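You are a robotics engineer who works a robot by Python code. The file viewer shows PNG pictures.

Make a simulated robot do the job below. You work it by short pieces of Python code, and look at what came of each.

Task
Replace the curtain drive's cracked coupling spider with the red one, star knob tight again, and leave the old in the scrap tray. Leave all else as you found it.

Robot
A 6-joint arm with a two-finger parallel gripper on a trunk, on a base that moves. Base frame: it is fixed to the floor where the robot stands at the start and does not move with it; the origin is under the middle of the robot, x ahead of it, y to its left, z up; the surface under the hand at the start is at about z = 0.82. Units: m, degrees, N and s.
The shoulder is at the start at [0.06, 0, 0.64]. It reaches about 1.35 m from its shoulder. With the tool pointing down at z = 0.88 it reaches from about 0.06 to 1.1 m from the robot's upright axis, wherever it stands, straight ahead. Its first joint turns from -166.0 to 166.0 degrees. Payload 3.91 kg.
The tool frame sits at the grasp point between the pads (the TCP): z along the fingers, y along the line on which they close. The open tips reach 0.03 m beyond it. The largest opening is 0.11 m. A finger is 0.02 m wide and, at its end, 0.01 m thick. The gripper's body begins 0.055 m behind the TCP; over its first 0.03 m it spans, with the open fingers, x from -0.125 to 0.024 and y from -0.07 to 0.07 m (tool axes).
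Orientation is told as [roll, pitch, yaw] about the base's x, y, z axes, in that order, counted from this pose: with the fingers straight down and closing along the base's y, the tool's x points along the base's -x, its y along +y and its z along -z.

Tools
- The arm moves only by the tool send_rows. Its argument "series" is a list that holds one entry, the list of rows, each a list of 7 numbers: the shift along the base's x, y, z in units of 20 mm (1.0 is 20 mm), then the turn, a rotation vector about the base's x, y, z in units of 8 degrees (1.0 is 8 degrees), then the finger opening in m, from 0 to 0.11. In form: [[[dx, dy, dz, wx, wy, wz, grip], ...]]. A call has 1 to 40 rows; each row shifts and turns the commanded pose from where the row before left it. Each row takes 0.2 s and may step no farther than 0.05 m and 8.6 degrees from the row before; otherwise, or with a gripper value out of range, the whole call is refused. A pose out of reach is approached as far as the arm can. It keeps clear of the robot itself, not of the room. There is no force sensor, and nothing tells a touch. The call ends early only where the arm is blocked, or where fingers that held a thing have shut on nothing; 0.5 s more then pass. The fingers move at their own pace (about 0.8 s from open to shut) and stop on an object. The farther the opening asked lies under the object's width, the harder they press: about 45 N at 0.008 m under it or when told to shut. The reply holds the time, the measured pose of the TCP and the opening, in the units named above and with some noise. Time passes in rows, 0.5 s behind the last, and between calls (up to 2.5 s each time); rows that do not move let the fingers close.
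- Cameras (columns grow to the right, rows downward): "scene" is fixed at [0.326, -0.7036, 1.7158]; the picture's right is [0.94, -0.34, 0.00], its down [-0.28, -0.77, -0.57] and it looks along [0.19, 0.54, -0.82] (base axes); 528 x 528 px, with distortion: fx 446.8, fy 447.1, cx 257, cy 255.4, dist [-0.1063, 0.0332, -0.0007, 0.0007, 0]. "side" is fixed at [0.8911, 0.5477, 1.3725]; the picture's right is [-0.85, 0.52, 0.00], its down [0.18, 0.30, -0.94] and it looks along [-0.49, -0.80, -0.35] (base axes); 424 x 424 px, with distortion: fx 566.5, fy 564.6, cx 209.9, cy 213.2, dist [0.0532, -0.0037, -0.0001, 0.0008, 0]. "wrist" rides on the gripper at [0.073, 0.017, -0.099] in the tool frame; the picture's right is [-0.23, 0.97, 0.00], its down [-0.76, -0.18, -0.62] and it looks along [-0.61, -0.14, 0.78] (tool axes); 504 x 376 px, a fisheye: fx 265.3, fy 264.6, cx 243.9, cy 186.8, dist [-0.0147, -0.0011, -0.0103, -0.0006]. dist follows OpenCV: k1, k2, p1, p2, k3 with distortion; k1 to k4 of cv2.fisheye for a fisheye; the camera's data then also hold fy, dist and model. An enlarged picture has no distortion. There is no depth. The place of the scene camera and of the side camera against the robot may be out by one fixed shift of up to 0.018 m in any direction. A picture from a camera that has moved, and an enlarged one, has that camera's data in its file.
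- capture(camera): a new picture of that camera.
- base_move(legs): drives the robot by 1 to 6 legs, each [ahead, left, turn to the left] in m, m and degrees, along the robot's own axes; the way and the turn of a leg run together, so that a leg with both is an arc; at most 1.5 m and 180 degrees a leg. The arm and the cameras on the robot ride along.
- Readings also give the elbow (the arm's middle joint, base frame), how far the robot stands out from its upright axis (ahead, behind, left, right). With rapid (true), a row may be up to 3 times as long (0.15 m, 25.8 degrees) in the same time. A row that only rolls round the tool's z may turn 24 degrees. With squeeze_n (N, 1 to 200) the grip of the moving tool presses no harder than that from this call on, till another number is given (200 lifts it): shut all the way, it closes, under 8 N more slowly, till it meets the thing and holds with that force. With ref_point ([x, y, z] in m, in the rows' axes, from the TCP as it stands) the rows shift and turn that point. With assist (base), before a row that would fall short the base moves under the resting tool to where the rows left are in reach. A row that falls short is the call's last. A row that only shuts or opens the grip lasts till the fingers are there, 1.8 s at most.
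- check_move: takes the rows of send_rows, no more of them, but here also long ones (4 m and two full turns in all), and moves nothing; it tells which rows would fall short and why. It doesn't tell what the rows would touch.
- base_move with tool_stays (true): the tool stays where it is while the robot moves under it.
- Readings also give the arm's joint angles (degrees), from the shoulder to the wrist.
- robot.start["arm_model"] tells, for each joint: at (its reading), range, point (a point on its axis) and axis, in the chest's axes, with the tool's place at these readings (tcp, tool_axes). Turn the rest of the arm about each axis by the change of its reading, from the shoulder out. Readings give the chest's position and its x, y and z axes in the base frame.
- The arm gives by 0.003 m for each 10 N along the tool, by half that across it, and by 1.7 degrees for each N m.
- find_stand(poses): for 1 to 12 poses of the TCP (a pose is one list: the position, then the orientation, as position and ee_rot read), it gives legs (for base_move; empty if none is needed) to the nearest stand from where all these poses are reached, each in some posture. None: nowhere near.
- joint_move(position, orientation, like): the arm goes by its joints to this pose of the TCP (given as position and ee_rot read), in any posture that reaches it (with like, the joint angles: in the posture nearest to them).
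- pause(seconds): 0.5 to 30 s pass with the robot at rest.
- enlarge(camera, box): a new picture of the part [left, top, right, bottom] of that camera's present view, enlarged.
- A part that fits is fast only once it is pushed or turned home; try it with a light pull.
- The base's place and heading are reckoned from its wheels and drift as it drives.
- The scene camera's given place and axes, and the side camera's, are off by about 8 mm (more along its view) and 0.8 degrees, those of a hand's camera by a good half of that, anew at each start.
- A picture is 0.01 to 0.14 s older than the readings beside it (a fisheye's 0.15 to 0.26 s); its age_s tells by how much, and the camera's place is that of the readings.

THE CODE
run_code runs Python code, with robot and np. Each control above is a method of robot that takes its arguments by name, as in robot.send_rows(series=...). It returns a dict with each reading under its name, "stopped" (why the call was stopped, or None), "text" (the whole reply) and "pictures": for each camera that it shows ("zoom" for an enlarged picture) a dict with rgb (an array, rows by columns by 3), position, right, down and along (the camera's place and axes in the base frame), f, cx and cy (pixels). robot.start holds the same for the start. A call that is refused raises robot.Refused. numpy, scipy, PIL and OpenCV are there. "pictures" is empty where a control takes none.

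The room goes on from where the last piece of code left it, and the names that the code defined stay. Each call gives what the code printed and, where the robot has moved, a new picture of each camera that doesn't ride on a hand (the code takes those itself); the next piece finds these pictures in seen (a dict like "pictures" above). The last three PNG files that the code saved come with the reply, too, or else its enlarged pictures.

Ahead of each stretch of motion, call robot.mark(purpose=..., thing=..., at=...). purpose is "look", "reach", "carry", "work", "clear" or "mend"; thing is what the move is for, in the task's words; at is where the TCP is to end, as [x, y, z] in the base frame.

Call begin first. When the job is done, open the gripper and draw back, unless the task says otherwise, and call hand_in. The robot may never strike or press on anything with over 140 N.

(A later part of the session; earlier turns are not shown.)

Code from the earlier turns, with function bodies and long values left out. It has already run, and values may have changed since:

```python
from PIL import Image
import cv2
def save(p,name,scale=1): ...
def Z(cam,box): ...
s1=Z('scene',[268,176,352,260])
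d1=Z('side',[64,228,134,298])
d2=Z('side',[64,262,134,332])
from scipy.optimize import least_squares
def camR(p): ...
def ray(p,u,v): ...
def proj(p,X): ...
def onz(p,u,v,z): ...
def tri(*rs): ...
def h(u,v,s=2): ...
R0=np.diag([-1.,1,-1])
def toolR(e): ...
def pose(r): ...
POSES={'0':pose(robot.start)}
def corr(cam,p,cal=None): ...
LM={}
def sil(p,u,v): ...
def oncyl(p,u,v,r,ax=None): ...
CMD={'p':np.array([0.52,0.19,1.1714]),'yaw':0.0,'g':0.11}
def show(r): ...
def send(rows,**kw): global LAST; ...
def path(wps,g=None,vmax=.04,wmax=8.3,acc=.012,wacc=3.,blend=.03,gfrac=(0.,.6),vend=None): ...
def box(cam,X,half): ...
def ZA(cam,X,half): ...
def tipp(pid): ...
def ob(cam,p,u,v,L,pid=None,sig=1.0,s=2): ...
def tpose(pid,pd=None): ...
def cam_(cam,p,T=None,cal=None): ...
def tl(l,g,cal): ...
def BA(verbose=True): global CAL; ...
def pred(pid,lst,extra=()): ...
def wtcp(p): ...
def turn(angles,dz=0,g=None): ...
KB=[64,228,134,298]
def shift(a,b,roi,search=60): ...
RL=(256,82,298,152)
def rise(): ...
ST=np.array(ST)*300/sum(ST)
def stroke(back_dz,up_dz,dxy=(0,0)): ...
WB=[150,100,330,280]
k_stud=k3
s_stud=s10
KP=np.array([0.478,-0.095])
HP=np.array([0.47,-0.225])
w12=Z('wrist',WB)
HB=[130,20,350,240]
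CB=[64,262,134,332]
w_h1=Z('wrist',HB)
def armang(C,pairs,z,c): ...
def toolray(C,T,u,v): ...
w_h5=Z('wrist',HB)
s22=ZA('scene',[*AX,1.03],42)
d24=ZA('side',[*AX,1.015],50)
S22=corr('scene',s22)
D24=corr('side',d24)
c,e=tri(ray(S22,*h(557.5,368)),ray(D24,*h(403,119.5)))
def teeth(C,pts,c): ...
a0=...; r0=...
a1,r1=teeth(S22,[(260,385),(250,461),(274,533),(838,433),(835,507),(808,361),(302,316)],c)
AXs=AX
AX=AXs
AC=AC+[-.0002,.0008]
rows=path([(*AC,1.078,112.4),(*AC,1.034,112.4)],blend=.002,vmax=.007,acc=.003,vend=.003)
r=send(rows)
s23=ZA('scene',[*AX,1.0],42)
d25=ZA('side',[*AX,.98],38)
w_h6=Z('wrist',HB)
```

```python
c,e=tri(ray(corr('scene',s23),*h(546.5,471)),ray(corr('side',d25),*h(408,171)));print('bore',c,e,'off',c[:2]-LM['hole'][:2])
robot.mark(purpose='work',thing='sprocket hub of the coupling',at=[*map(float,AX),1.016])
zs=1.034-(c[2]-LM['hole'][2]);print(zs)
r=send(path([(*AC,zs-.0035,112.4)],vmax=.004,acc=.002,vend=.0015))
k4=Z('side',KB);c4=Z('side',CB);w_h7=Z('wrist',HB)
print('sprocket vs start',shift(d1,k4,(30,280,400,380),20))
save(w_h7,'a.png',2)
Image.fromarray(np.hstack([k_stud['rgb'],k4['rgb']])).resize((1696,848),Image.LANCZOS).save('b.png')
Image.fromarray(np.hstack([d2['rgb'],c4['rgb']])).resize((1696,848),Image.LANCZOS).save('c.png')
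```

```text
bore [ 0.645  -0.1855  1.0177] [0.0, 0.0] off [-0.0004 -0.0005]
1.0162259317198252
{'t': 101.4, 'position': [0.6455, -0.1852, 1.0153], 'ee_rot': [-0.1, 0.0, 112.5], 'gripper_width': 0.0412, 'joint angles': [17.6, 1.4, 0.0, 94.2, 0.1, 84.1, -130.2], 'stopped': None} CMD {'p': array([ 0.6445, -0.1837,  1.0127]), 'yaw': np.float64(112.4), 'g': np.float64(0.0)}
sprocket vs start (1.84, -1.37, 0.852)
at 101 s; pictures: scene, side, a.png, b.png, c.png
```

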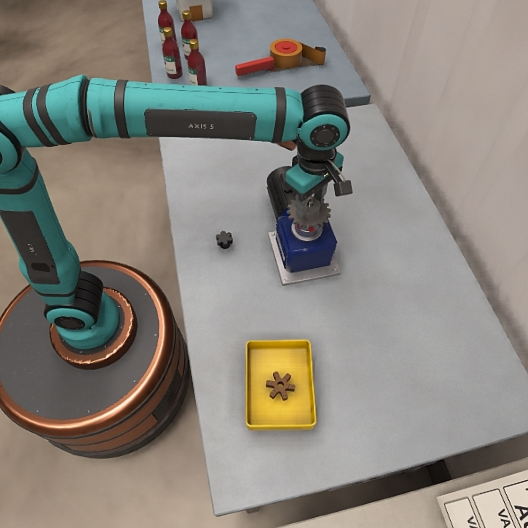

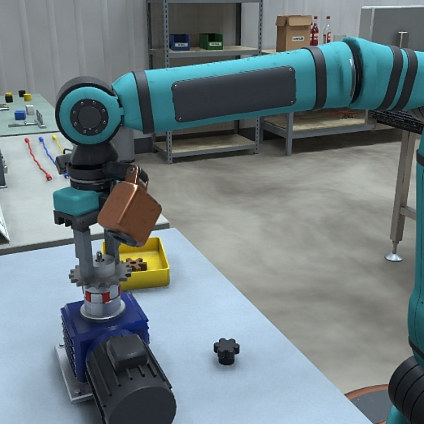

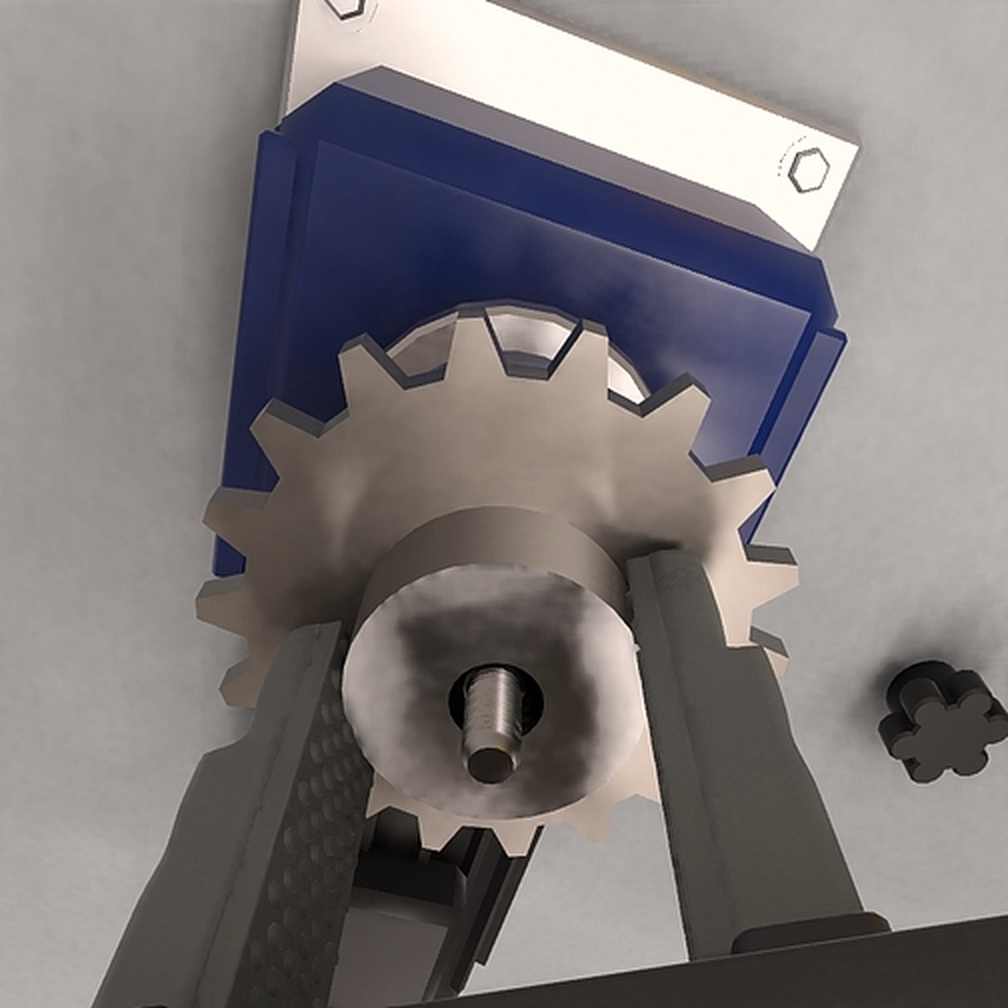

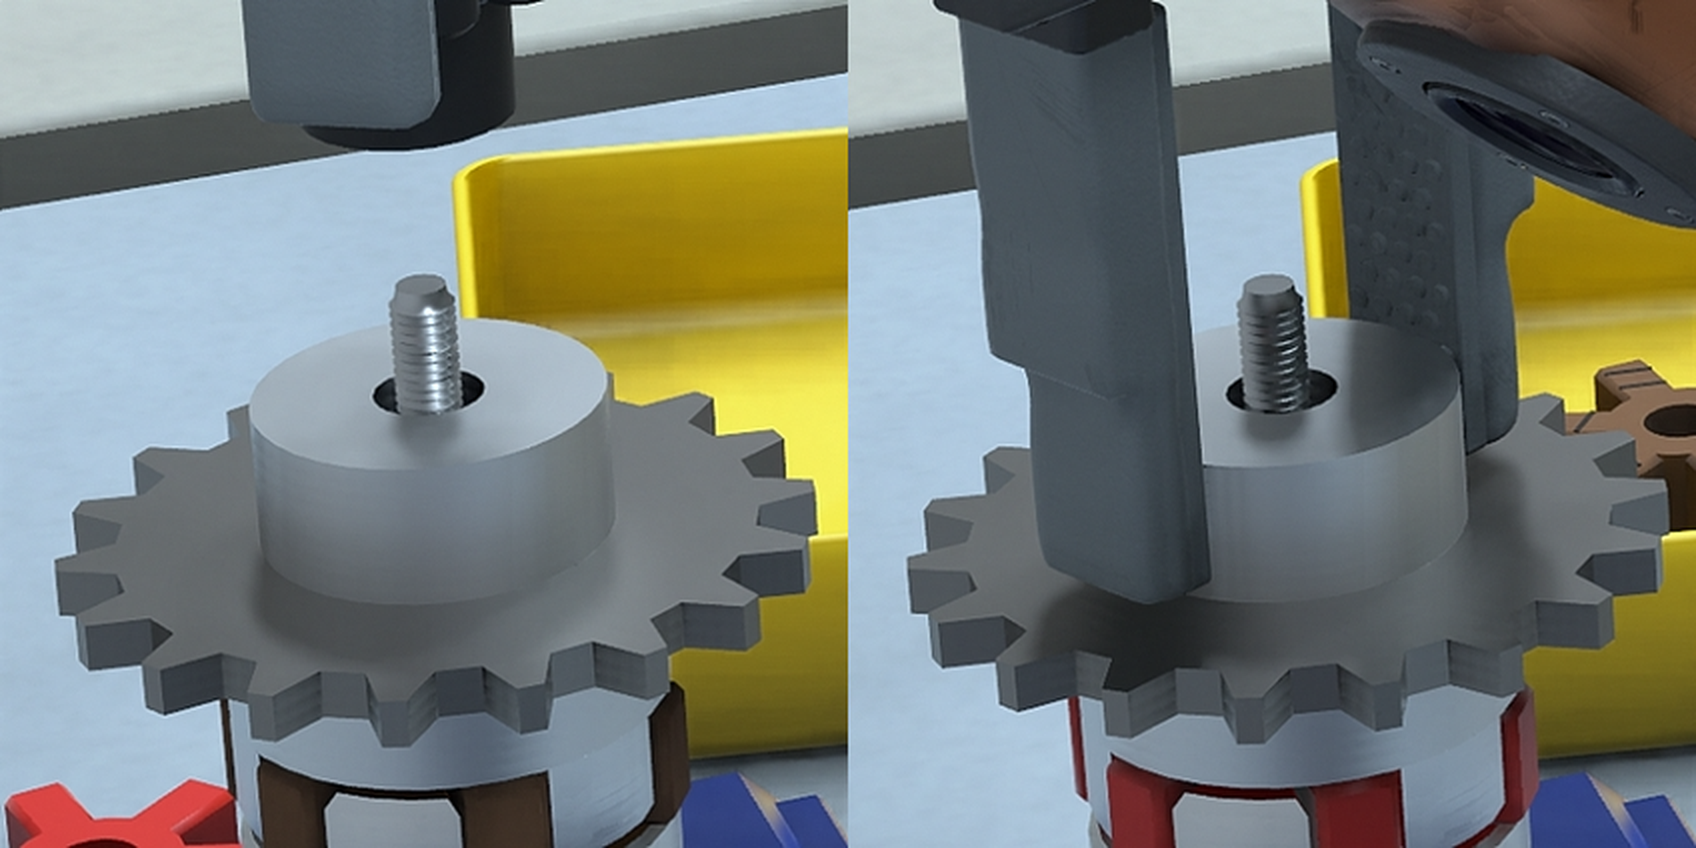

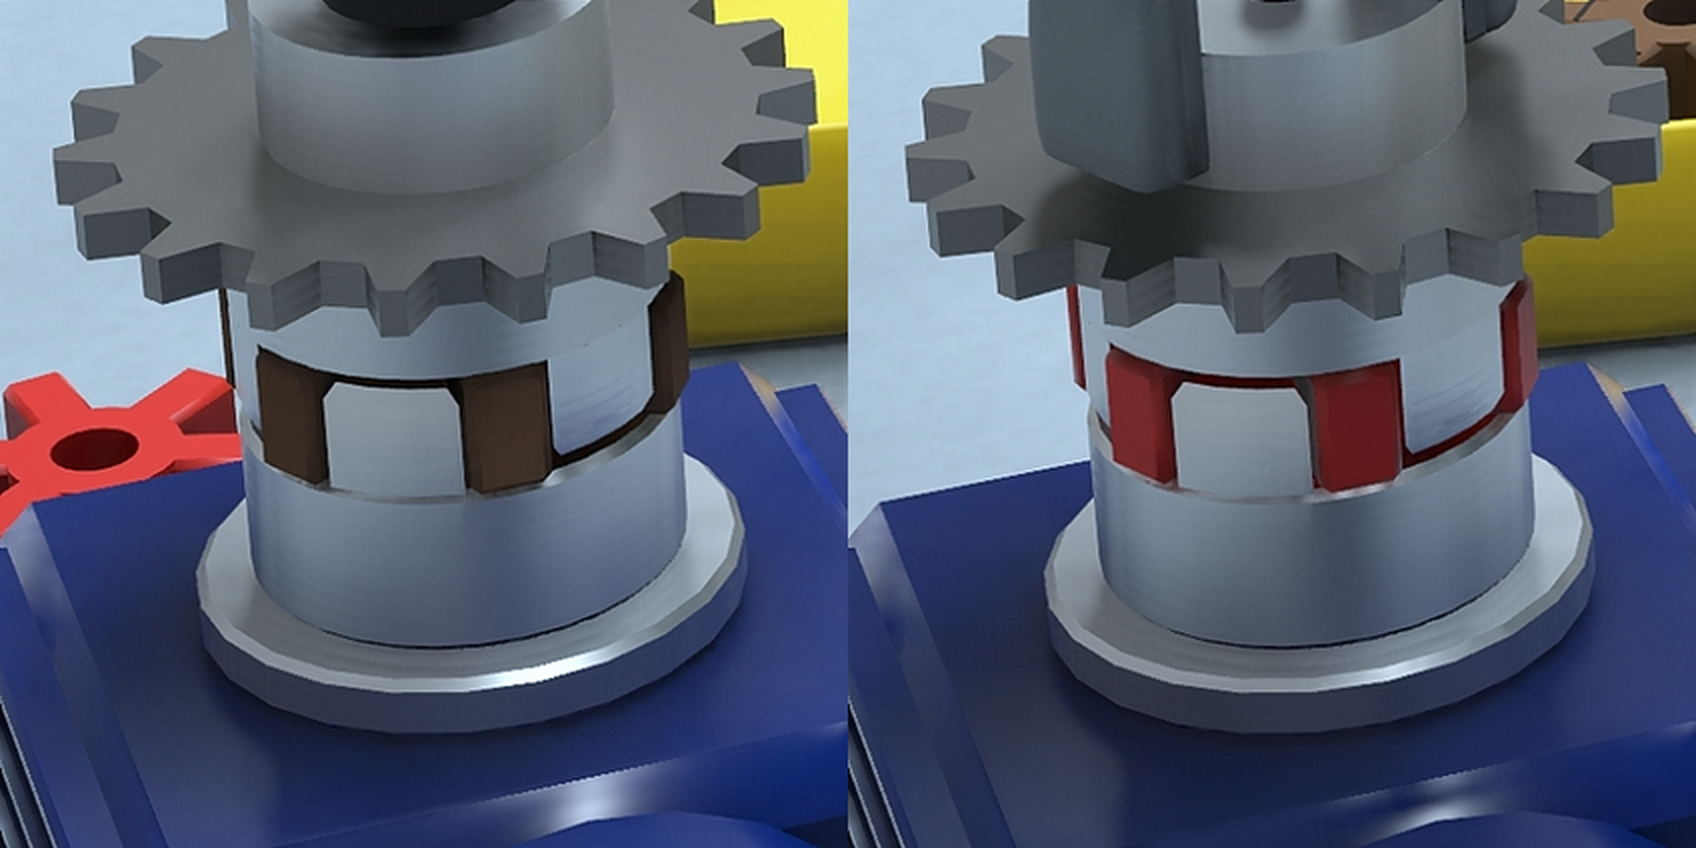

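```python
robot.mark(purpose='clear',thing='sprocket hub of the coupling',at=[*map(float,AX),1.06])
r=send([[0,0,.15,0,0,0,0],[0,0,0,0,0,0,.06]])
KC=np.array([.4786,-.0952])
robot.mark(purpose='reach',thing='star knob',at=[.4796,-.0953,0.8595])
rows=path([(*AC,1.085,112.4),(*KC,1.085,135),(*KC,.96,142.4),(*KC,.859,142.4)],blend=[.035,.09,.01],vend=.005,acc=.009)
print(len(rows),robot.check_move(series=[rows])['text'])
r=send(rows)
w_k1=Z('wrist',WB);print('knob vs. when held',shift(w12,w_k1,(170,150,300,290),15))
k5=Z('side',KB);print('sprocket vs start',shift(k_stud,k5,(30,280,400,380),20));d26=ZA('side',[*KP,.87],50)
save(w_k1,'a.png',2);save(k5,'b.png',2);save(d26,'c.png',2)
```

```text
{'t': 102.1, 'position': [0.6464, -0.1838, 1.0163], 'ee_rot': [0.1, -0.1, 112.4], 'gripper_width': 0.0601, 'joint angles': [17.5, 1.5, 0.0, 94.3, 0.1, 84.2, -130.1], 'stopped': None} CMD {'p': array([ 0.6445, -0.1837,  1.0157]), 'yaw': np.float64(112.4), 'g': np.float64(0.06)}
18 every row is in reach
{'t': 106.1, 'position': [0.4809, -0.0963, 0.8592], 'ee_rot': [0.2, 0.0, 142.5], 'gripper_width': 0.0601, 'joint angles': [12.7, -13.7, 0.0, 125.6, -0.2, 68.1, -155.2], 'stopped': None} CMD {'p': array([ 0.4786, -0.0952,  0.859 ]), 'yaw': np.float64(142.4), 'g': np.float64(0.06)}
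knob vs. when held (-1.41, -1.05, 0.972)
sprocket vs start (1.54, 0.24, 0.94)
at 106 s; pictures: scene, side, a.png, b.png, c.png
```

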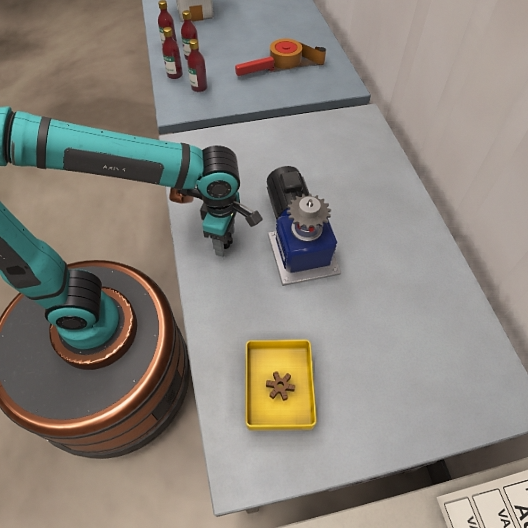

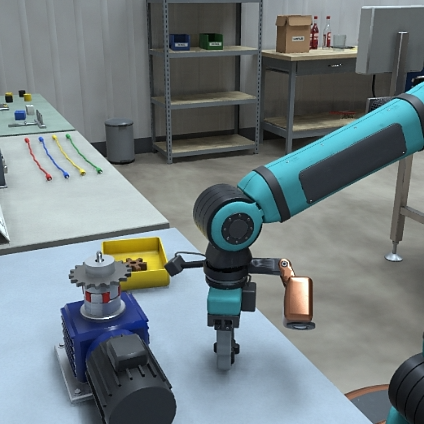

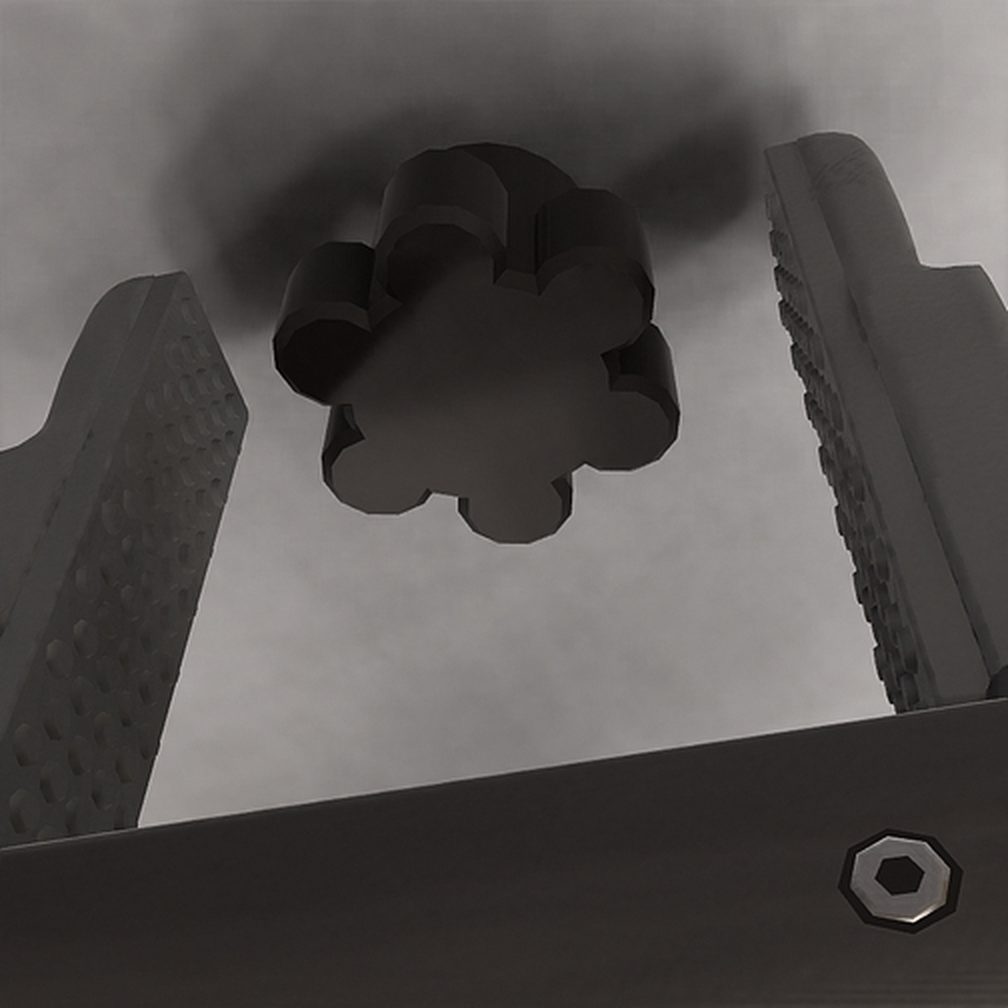

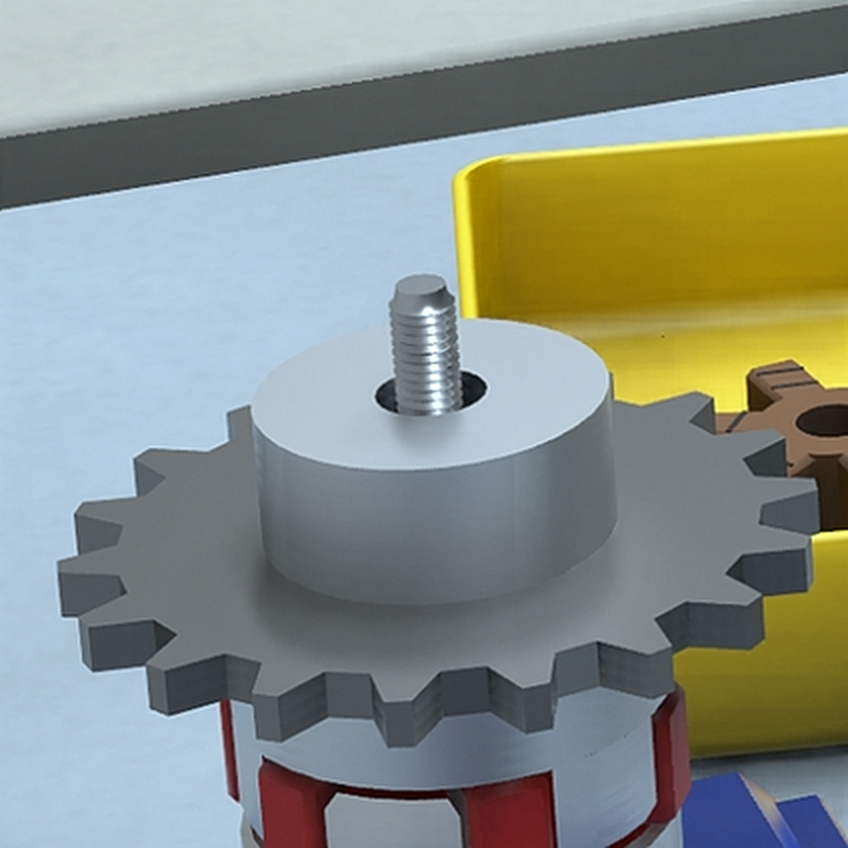

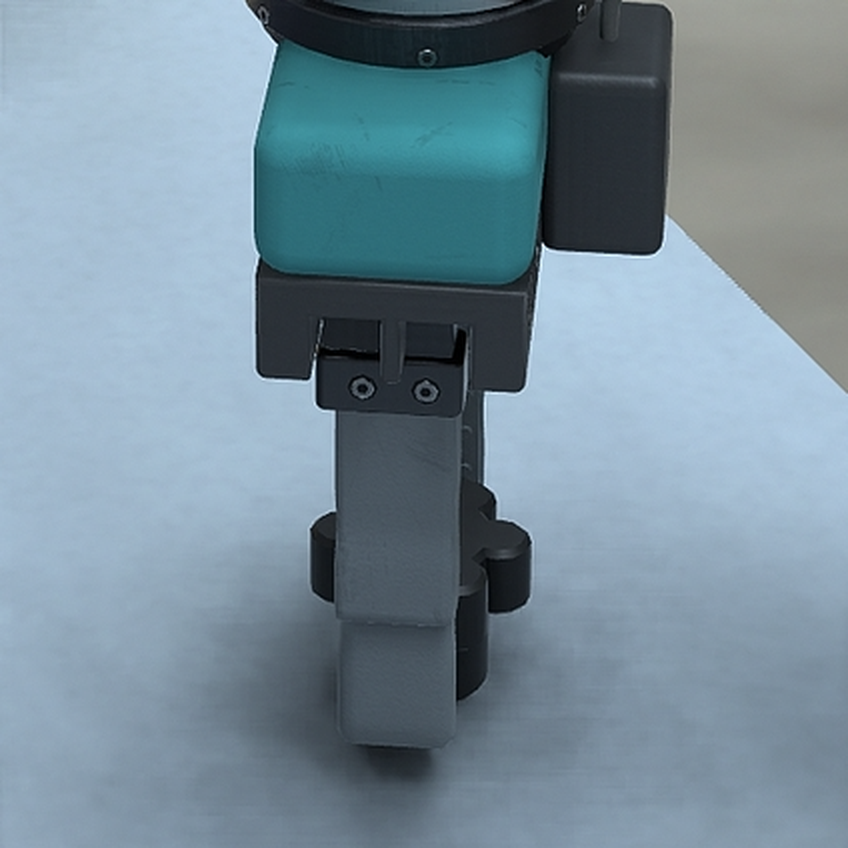

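```python
robot.mark(purpose='reach',thing='star knob',at=[.4796,-.0953,0.8595])
r=send([[-.0012/.02,.001/.02,-.0005/.02,0,0,0,.05],[0,0,0,0,0,0,.046],[0,0,0,0,0,0,0]])
w_k2=Z('wrist',WB);print('knob vs. when held',shift(w12,w_k2,(170,150,300,290),15))
if .035<r['gripper_width']<.0375:
    AC=np.array([0.6442,-0.184])
    robot.mark(purpose='carry',thing='star knob',at=[*map(float,AX),1.045])
    rows=path([(*CMD['p'][:2],1.085,142.4),(*AC,1.085,142.4),(*AC,1.061,142.4)],blend=[.08,.024],vend=.005,acc=.009)
    print(len(rows),robot.check_move(series=[rows])['text'])
    r=send(rows)
POSES['17']=pose(r)
w_k3=Z('wrist',[130,20,350,240]);s24=ZA('scene',[*AX,1.03],42);d27=ZA('side',[*AX,1.025],35)
save(w_k3,'a.png',2);save(s24,'b.png',2);save(d27,'c.png',2)
```

```text
{'t': 107.4, 'position': [0.4786, -0.0943, 0.8585], 'ee_rot': [0.2, -0.1, 142.5], 'gripper_width': 0.0363, 'joint angles': [12.7, -13.8, 0.0, 125.8, -0.1, 68.1, -155.2], 'stopped': None} CMD {'p': array([ 0.4774, -0.0942,  0.8585]), 'yaw': np.float64(142.4), 'g': np.float64(0.0)}
knob vs. when held (-0.46, 4.74, 0.991)
17 every row is in reach
{'t': 111.4, 'position': [0.6454, -0.186, 1.0606], 'ee_rot': [0.2, -0.1, 142.5], 'gripper_width': 0.0363, 'joint angles': [17.5, 1.5, 0.0, 89.5, -0.1, 89.0, -160.1], 'stopped': None} CMD {'p': array([ 0.6442, -0.184 ,  1.061 ]), 'yaw': np.float64(142.4), 'g': np.float64(0.0)}
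at 111 s; pictures: scene, side, a.png, b.png, c.png
```

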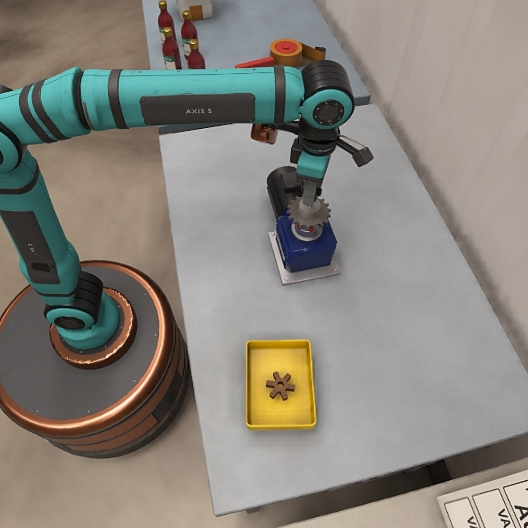

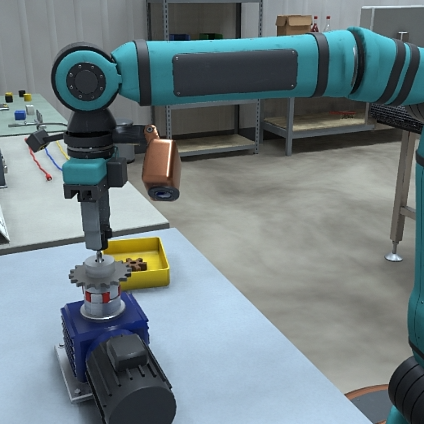

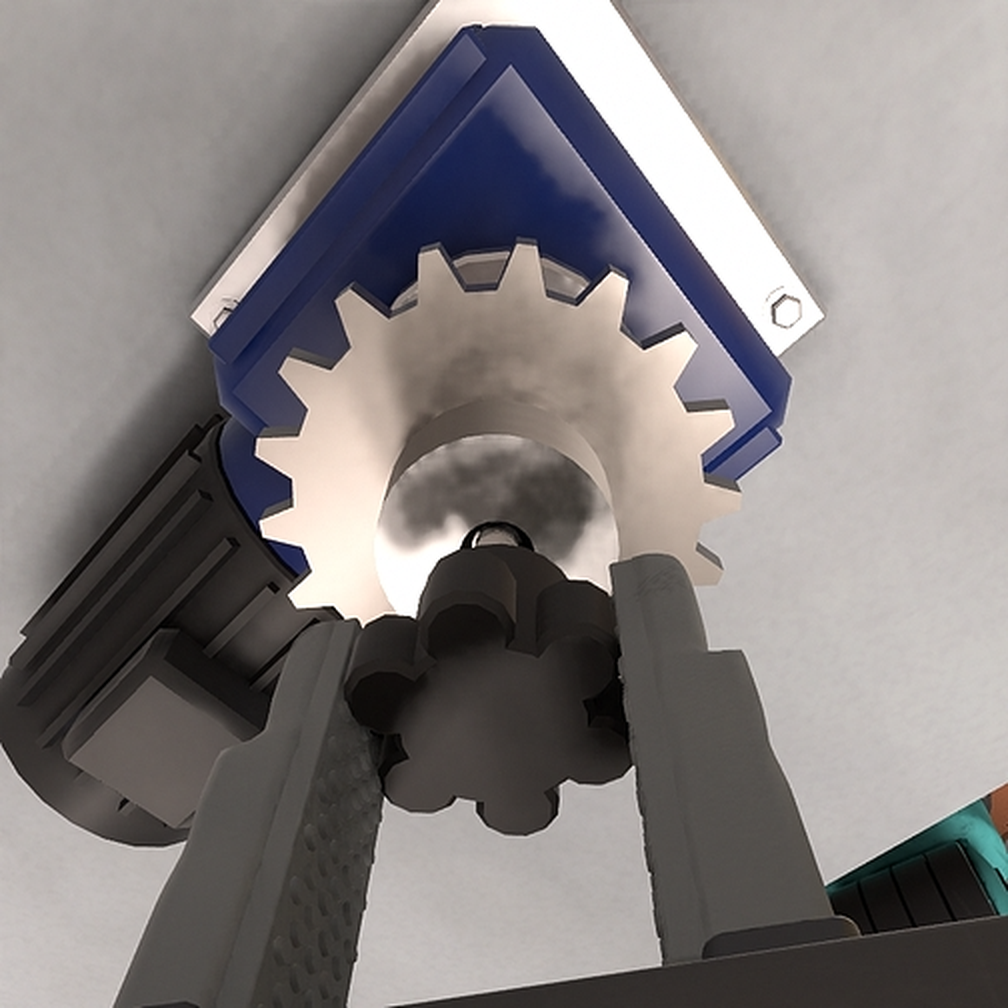

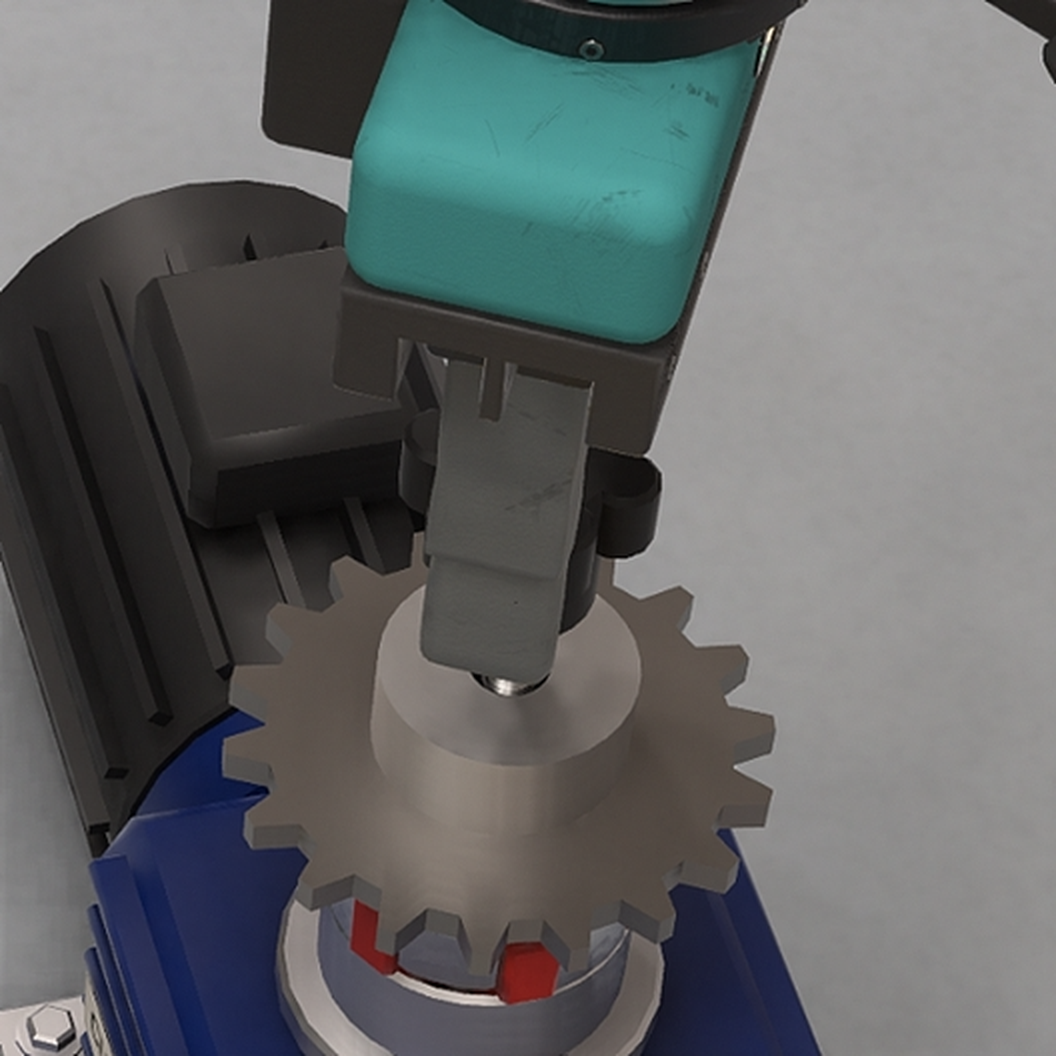

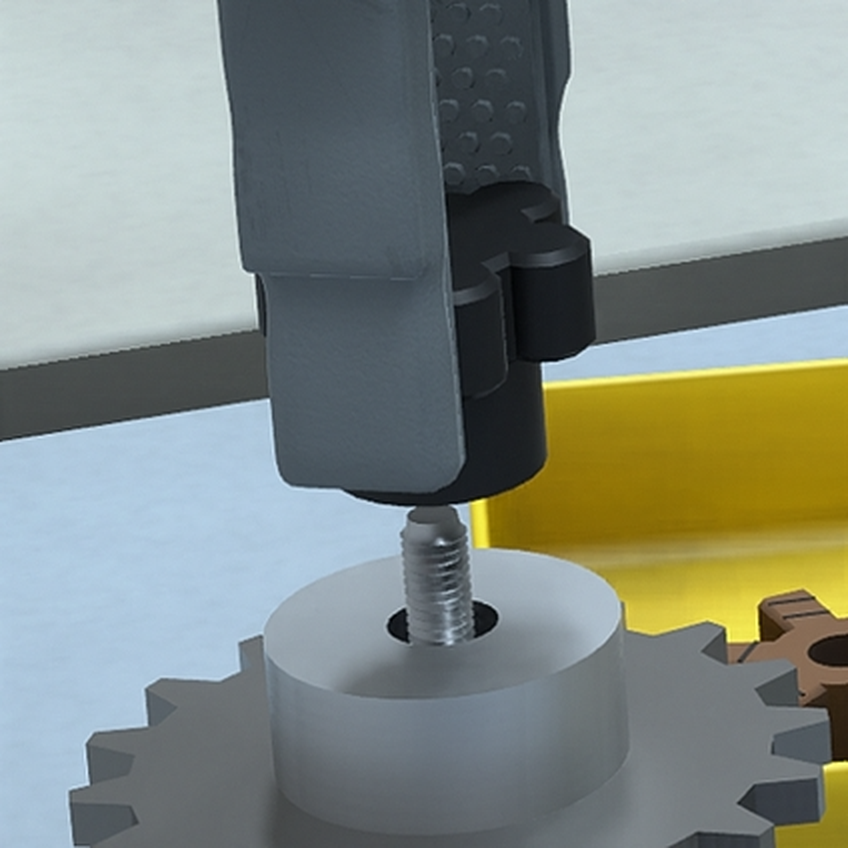

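```python
def match(a,b,roi):
    x0,y0,x1,y1=roi
    g=lambda p: np.minimum(cv2.cvtColor(p['rgb'],cv2.COLOR_RGB2GRAY).astype(np.float32),90)
    m=cv2.matchTemplate(g(b),g(a)[y0:y1,x0:x1],cv2.TM_CCOEFF_NORMED);_,mx,_,(x,y)=cv2.minMaxLoc(m)
    f=lambda l,c,r_: .5*(l-r_)/(l-2*c+r_)
    return np.array([x+f(*m[y,x-1:x+2])-x0,y+f(*m[y-1:y+2,x])-y0]),mx
K0=LM['knob']
def lobe(az): return K0+[.017*np.cos(np.radians(az)),.017*np.sin(np.radians(az)),-.005]
ms,q1=match(d1,d27,RL);mc,q2=match(s1,s24,(305,115,340,175));print(ms,q1,mc,q2)
def rs(d): return np.r_[proj(corr('side',d27),lobe(142.5)+d)[0]-proj(corr('side',d1),lobe(142.5))[0]-ms,proj(corr('scene',s24),lobe(-37.5)+d)[0]-proj(corr('scene',s1),lobe(-37.5))[0]-mc]
o=least_squares(rs,[0,0,.02],x_scale=.001);print('knob offset from its tight place',o.x,o.fun)
```

```text
[ 5.2321 33.358 ] 0.8995157480239868 [ -3.7248 107.4244] 0.8146998882293701
knob offset from its tight place [-0.0012  0.0001  0.021 ] [ 0.127   0.009   0.1676 -0.0044]
at 111 s; pictures: none, as the robot has not moved
```

```python
I=(np.zeros(3),R0,0.036);Wc=cam_('wrist',w12,I)
X=np.array([onz(Wc,*h(q[0]-1,q[1]+9.5),-.010) for q in [(441,262),(594,303),(620,430),(518,507),(384,478),(338,358)]]);print('knob in tool',R0@X.mean(0))
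robot.mark(purpose='carry',thing='star knob',at=[*map(float,AX),1.045])
AK=AC+[.0011,-.0001]
r=send(path([(*AK,1.058,142.4),(*AK,1.0425,142.4)],blend=.001,vmax=.004,acc=.002,vend=.0015))
k6=rise(); w_k4=Z('wrist',WB);print('knob in hand',shift(w_k2,w_k4,(170,200,300,290),15))
save(k6,'a.png',2);save(w_k4,'b.png',2)
```

```text
knob in tool [-0.0005 -0.0003  0.01  ]
{'t': 112.9, 'position': [0.6462, -0.185, 1.0442], 'ee_rot': [0.2, -0.2, 142.5], 'gripper_width': 0.0363, 'joint angles': [17.5, 1.7, 0.0, 91.1, 0.0, 87.4, -160.0], 'stopped': None} CMD {'p': array([ 0.6453, -0.1841,  1.0425]), 'yaw': np.float64(142.4), 'g': np.float64(0.0)}
knob shift px (-1.58, -18.8, 0.919) rise mm 4.88 sprocket (1.49, 0.04, 0.96)
knob in hand (0.11, 0.09, 0.967)
at 113 s; pictures: scene, side, a.png, b.png
```

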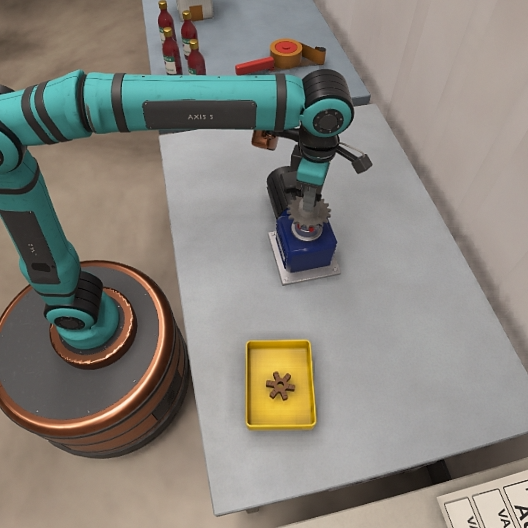

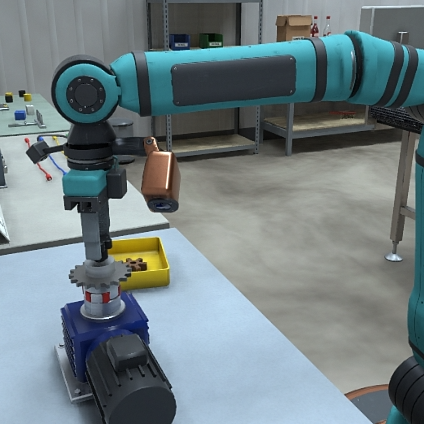

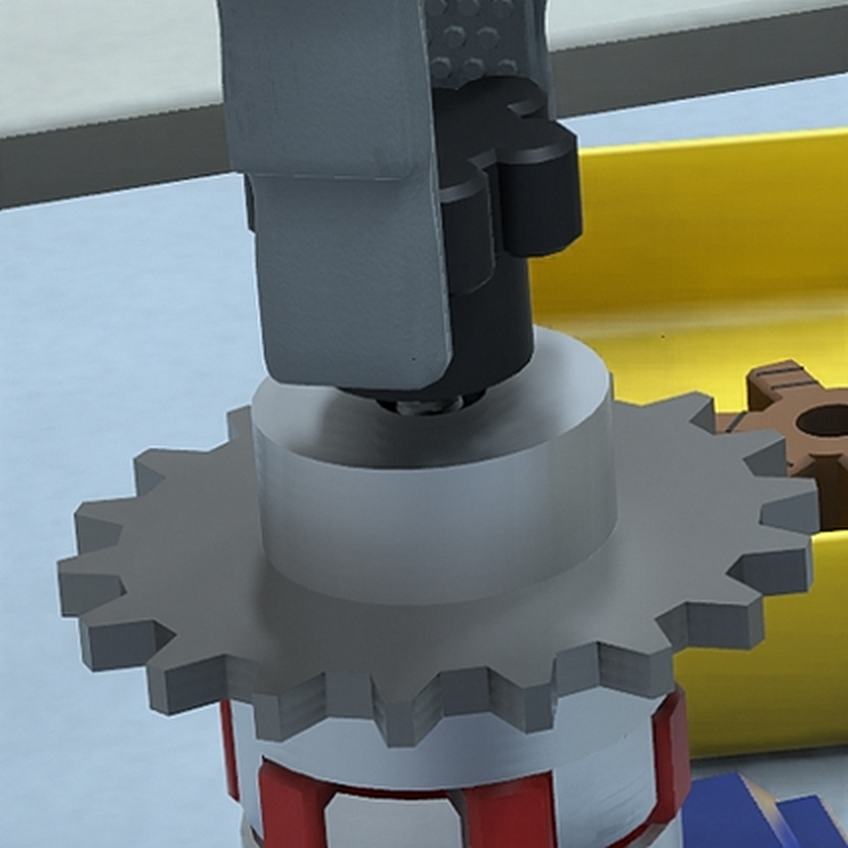

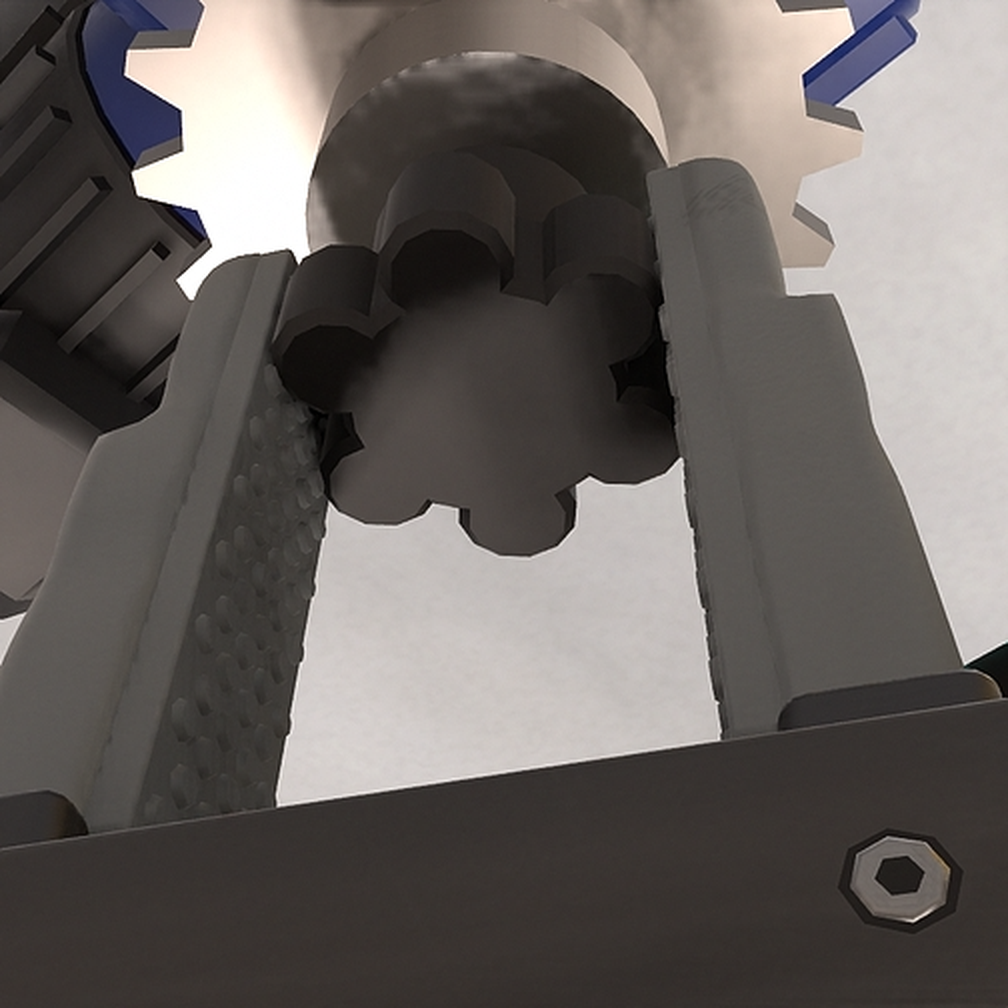

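```python
def rise2():
    k=Z('side',KB); s=shift(d1,k,(136,98,245,170),60); print('knob shift px',s,'rise mm',round(-s[1]/3.85,2),'sprocket',shift(d1,k,(30,280,400,380),20)); return k
robot.mark(purpose='work',thing='star knob',at=[*map(float,AX),1.0435])
rows=turn(-ST,dz=-.001,g=0)
for q in rows: q[0]=-.0009/.02/len(rows); q[1]=-.0002/.02/len(rows)
r=send(rows)
k7=rise2(); w_k5=Z('wrist',WB);print('knob in hand',shift(w_k2,w_k5,(170,200,300,290),15))
save(k7,'a.png',2);save(w_k5,'b.png',2)
```

```text
{'t': 116.4, 'position': [0.6459, -0.1858, 1.0436], 'ee_rot': [0.2, -0.2, -157.5], 'gripper_width': 0.0363, 'joint angles': [17.5, 1.5, 0.0, 91.3, -0.2, 87.1, 140.0], 'stopped': None} CMD {'p': array([ 0.6444, -0.1843,  1.0415]), 'yaw': np.float64(-157.6), 'g': np.float64(0.0)}
knob shift px (-1.31, -14.87, 0.681) rise mm 3.86 sprocket (1.47, 0.02, 0.939)
knob in hand (0.14, 0.05, 0.963)
at 116 s; pictures: scene, side, a.png, b.png
```

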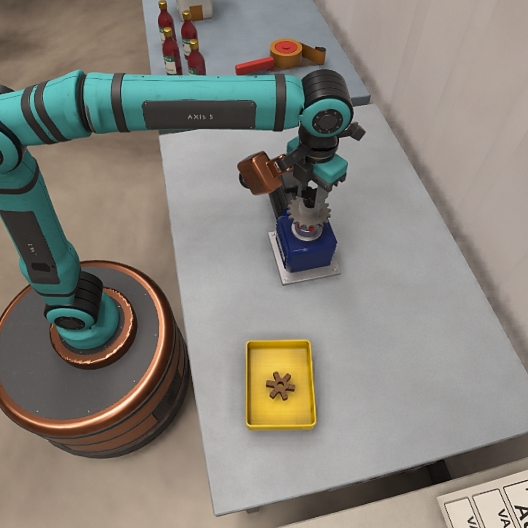

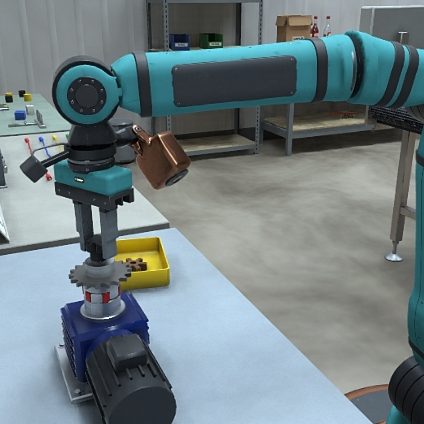

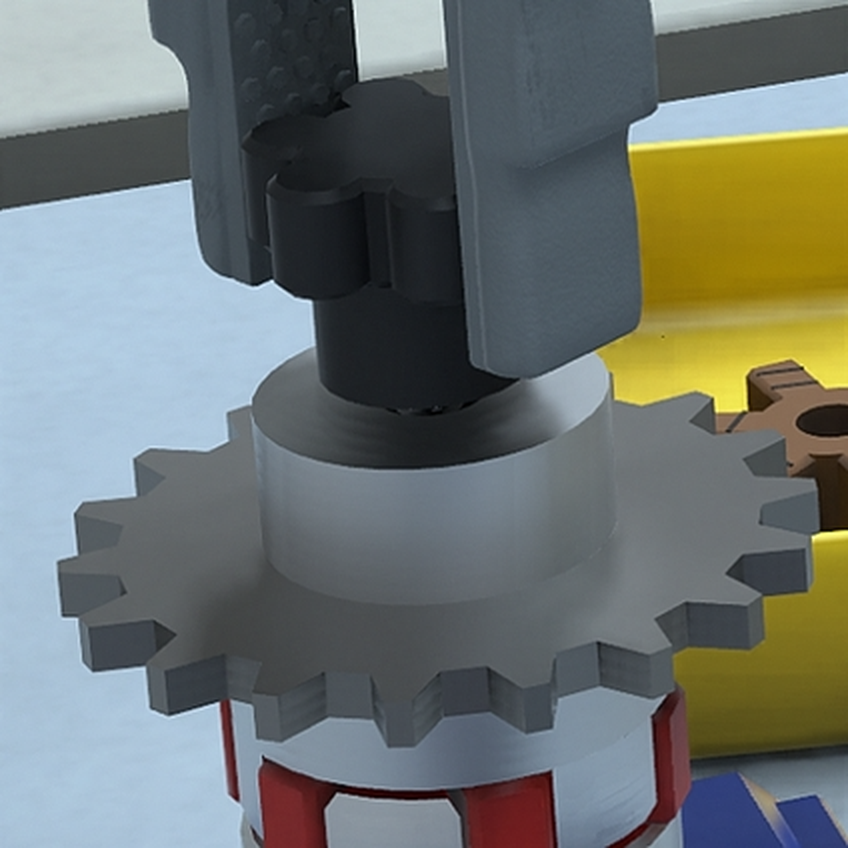

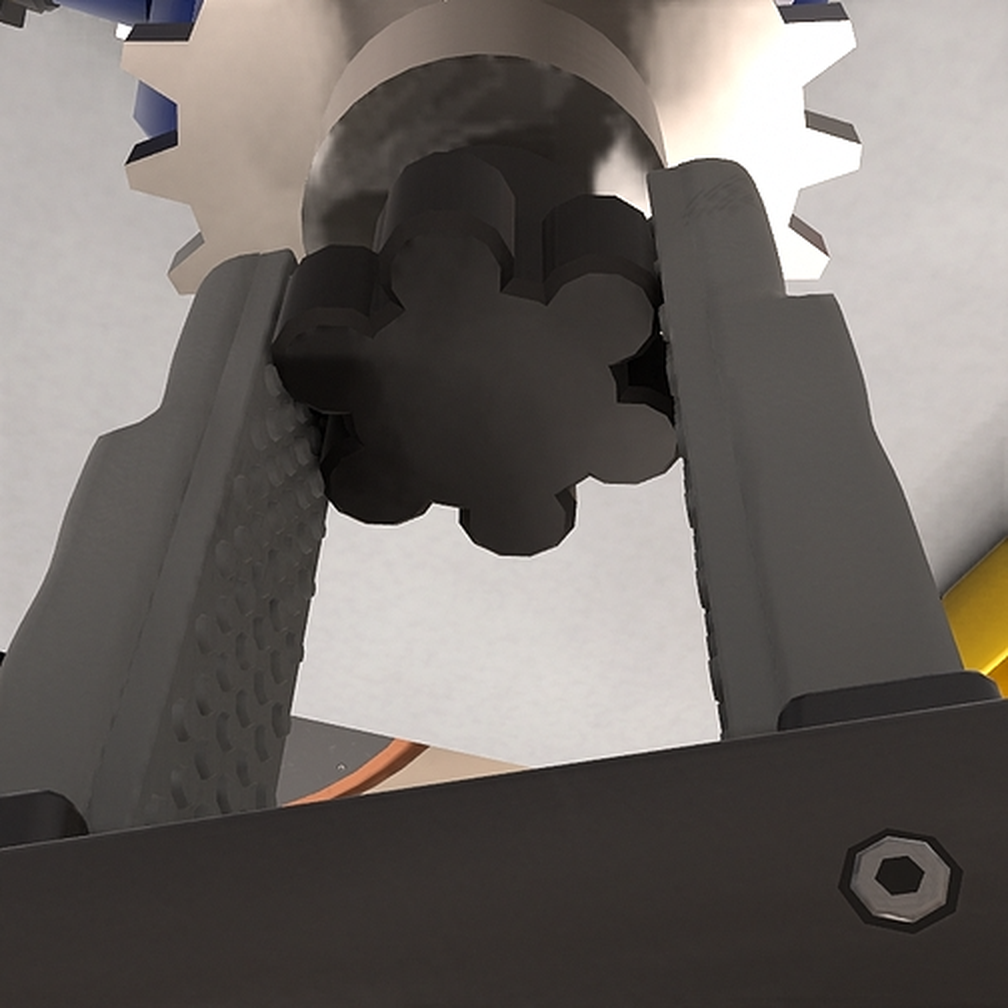

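```python
def regrip():
    robot.mark(purpose='reach',thing='star knob',at=[*map(float,AX),float(CMD['p'][2])])
    r=send([[0,0,0,0,0,0,.054]]+turn(ST,g=.054)+[[0,0,0,0,0,0,0]])
    return (not r['stopped']) and .035<r['gripper_width']<.0375
hprev=3.86
for i in range(3):
    if not regrip(): print('regrip odd');break
    rise()
    robot.mark(purpose='work',thing='star knob',at=[*map(float,AX),float(CMD['p'][2]-.001)])
    r=send(turn(-ST,dz=-.00104,g=0))
    k7=rise2(); hn=-shift(d1,k7,(136,98,245,170),60)[1]/3.85
    if r['stopped'] or abs(hprev-hn-1.02)>.25 or abs(r['ee_rot'][2]+157.6)>1: print('odd');break
    hprev=hn
w_k5=Z('wrist',WB)
save(k7,'a.png',2);save(w_k5,'b.png',2)
```

```text
{'t': 121.1, 'position': [0.646, -0.1851, 1.0408], 'ee_rot': [-0.2, -0.2, 142.7], 'gripper_width': 0.0363, 'joint angles': [17.6, 1.5, 0.0, 91.6, 0.3, 86.9, -160.2], 'stopped': None} CMD {'p': array([ 0.6444, -0.1843,  1.0415]), 'yaw': np.float64(142.4), 'g': np.float64(0.0)}
knob shift px (-1.14, -14.97, 0.926) rise mm 3.89 sprocket (1.49, 0.04, 0.96)
{'t': 124.5, 'position': [0.6446, -0.1852, 1.041], 'ee_rot': [-0.1, 0.0, -157.5], 'gripper_width': 0.0363, 'joint angles': [17.6, 1.5, 0.0, 91.7, 0.1, 86.8, 140.0], 'stopped': None} CMD {'p': array([ 0.6444, -0.1843,  1.0405]), 'yaw': np.float64(-157.6), 'g': np.float64(0.0)}
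knob shift px (0.61, -9.62, 0.58) rise mm 2.5 sprocket (1.47, 0.02, 0.936)
odd
at 125 s; pictures: scene, side, a.png, b.png
```

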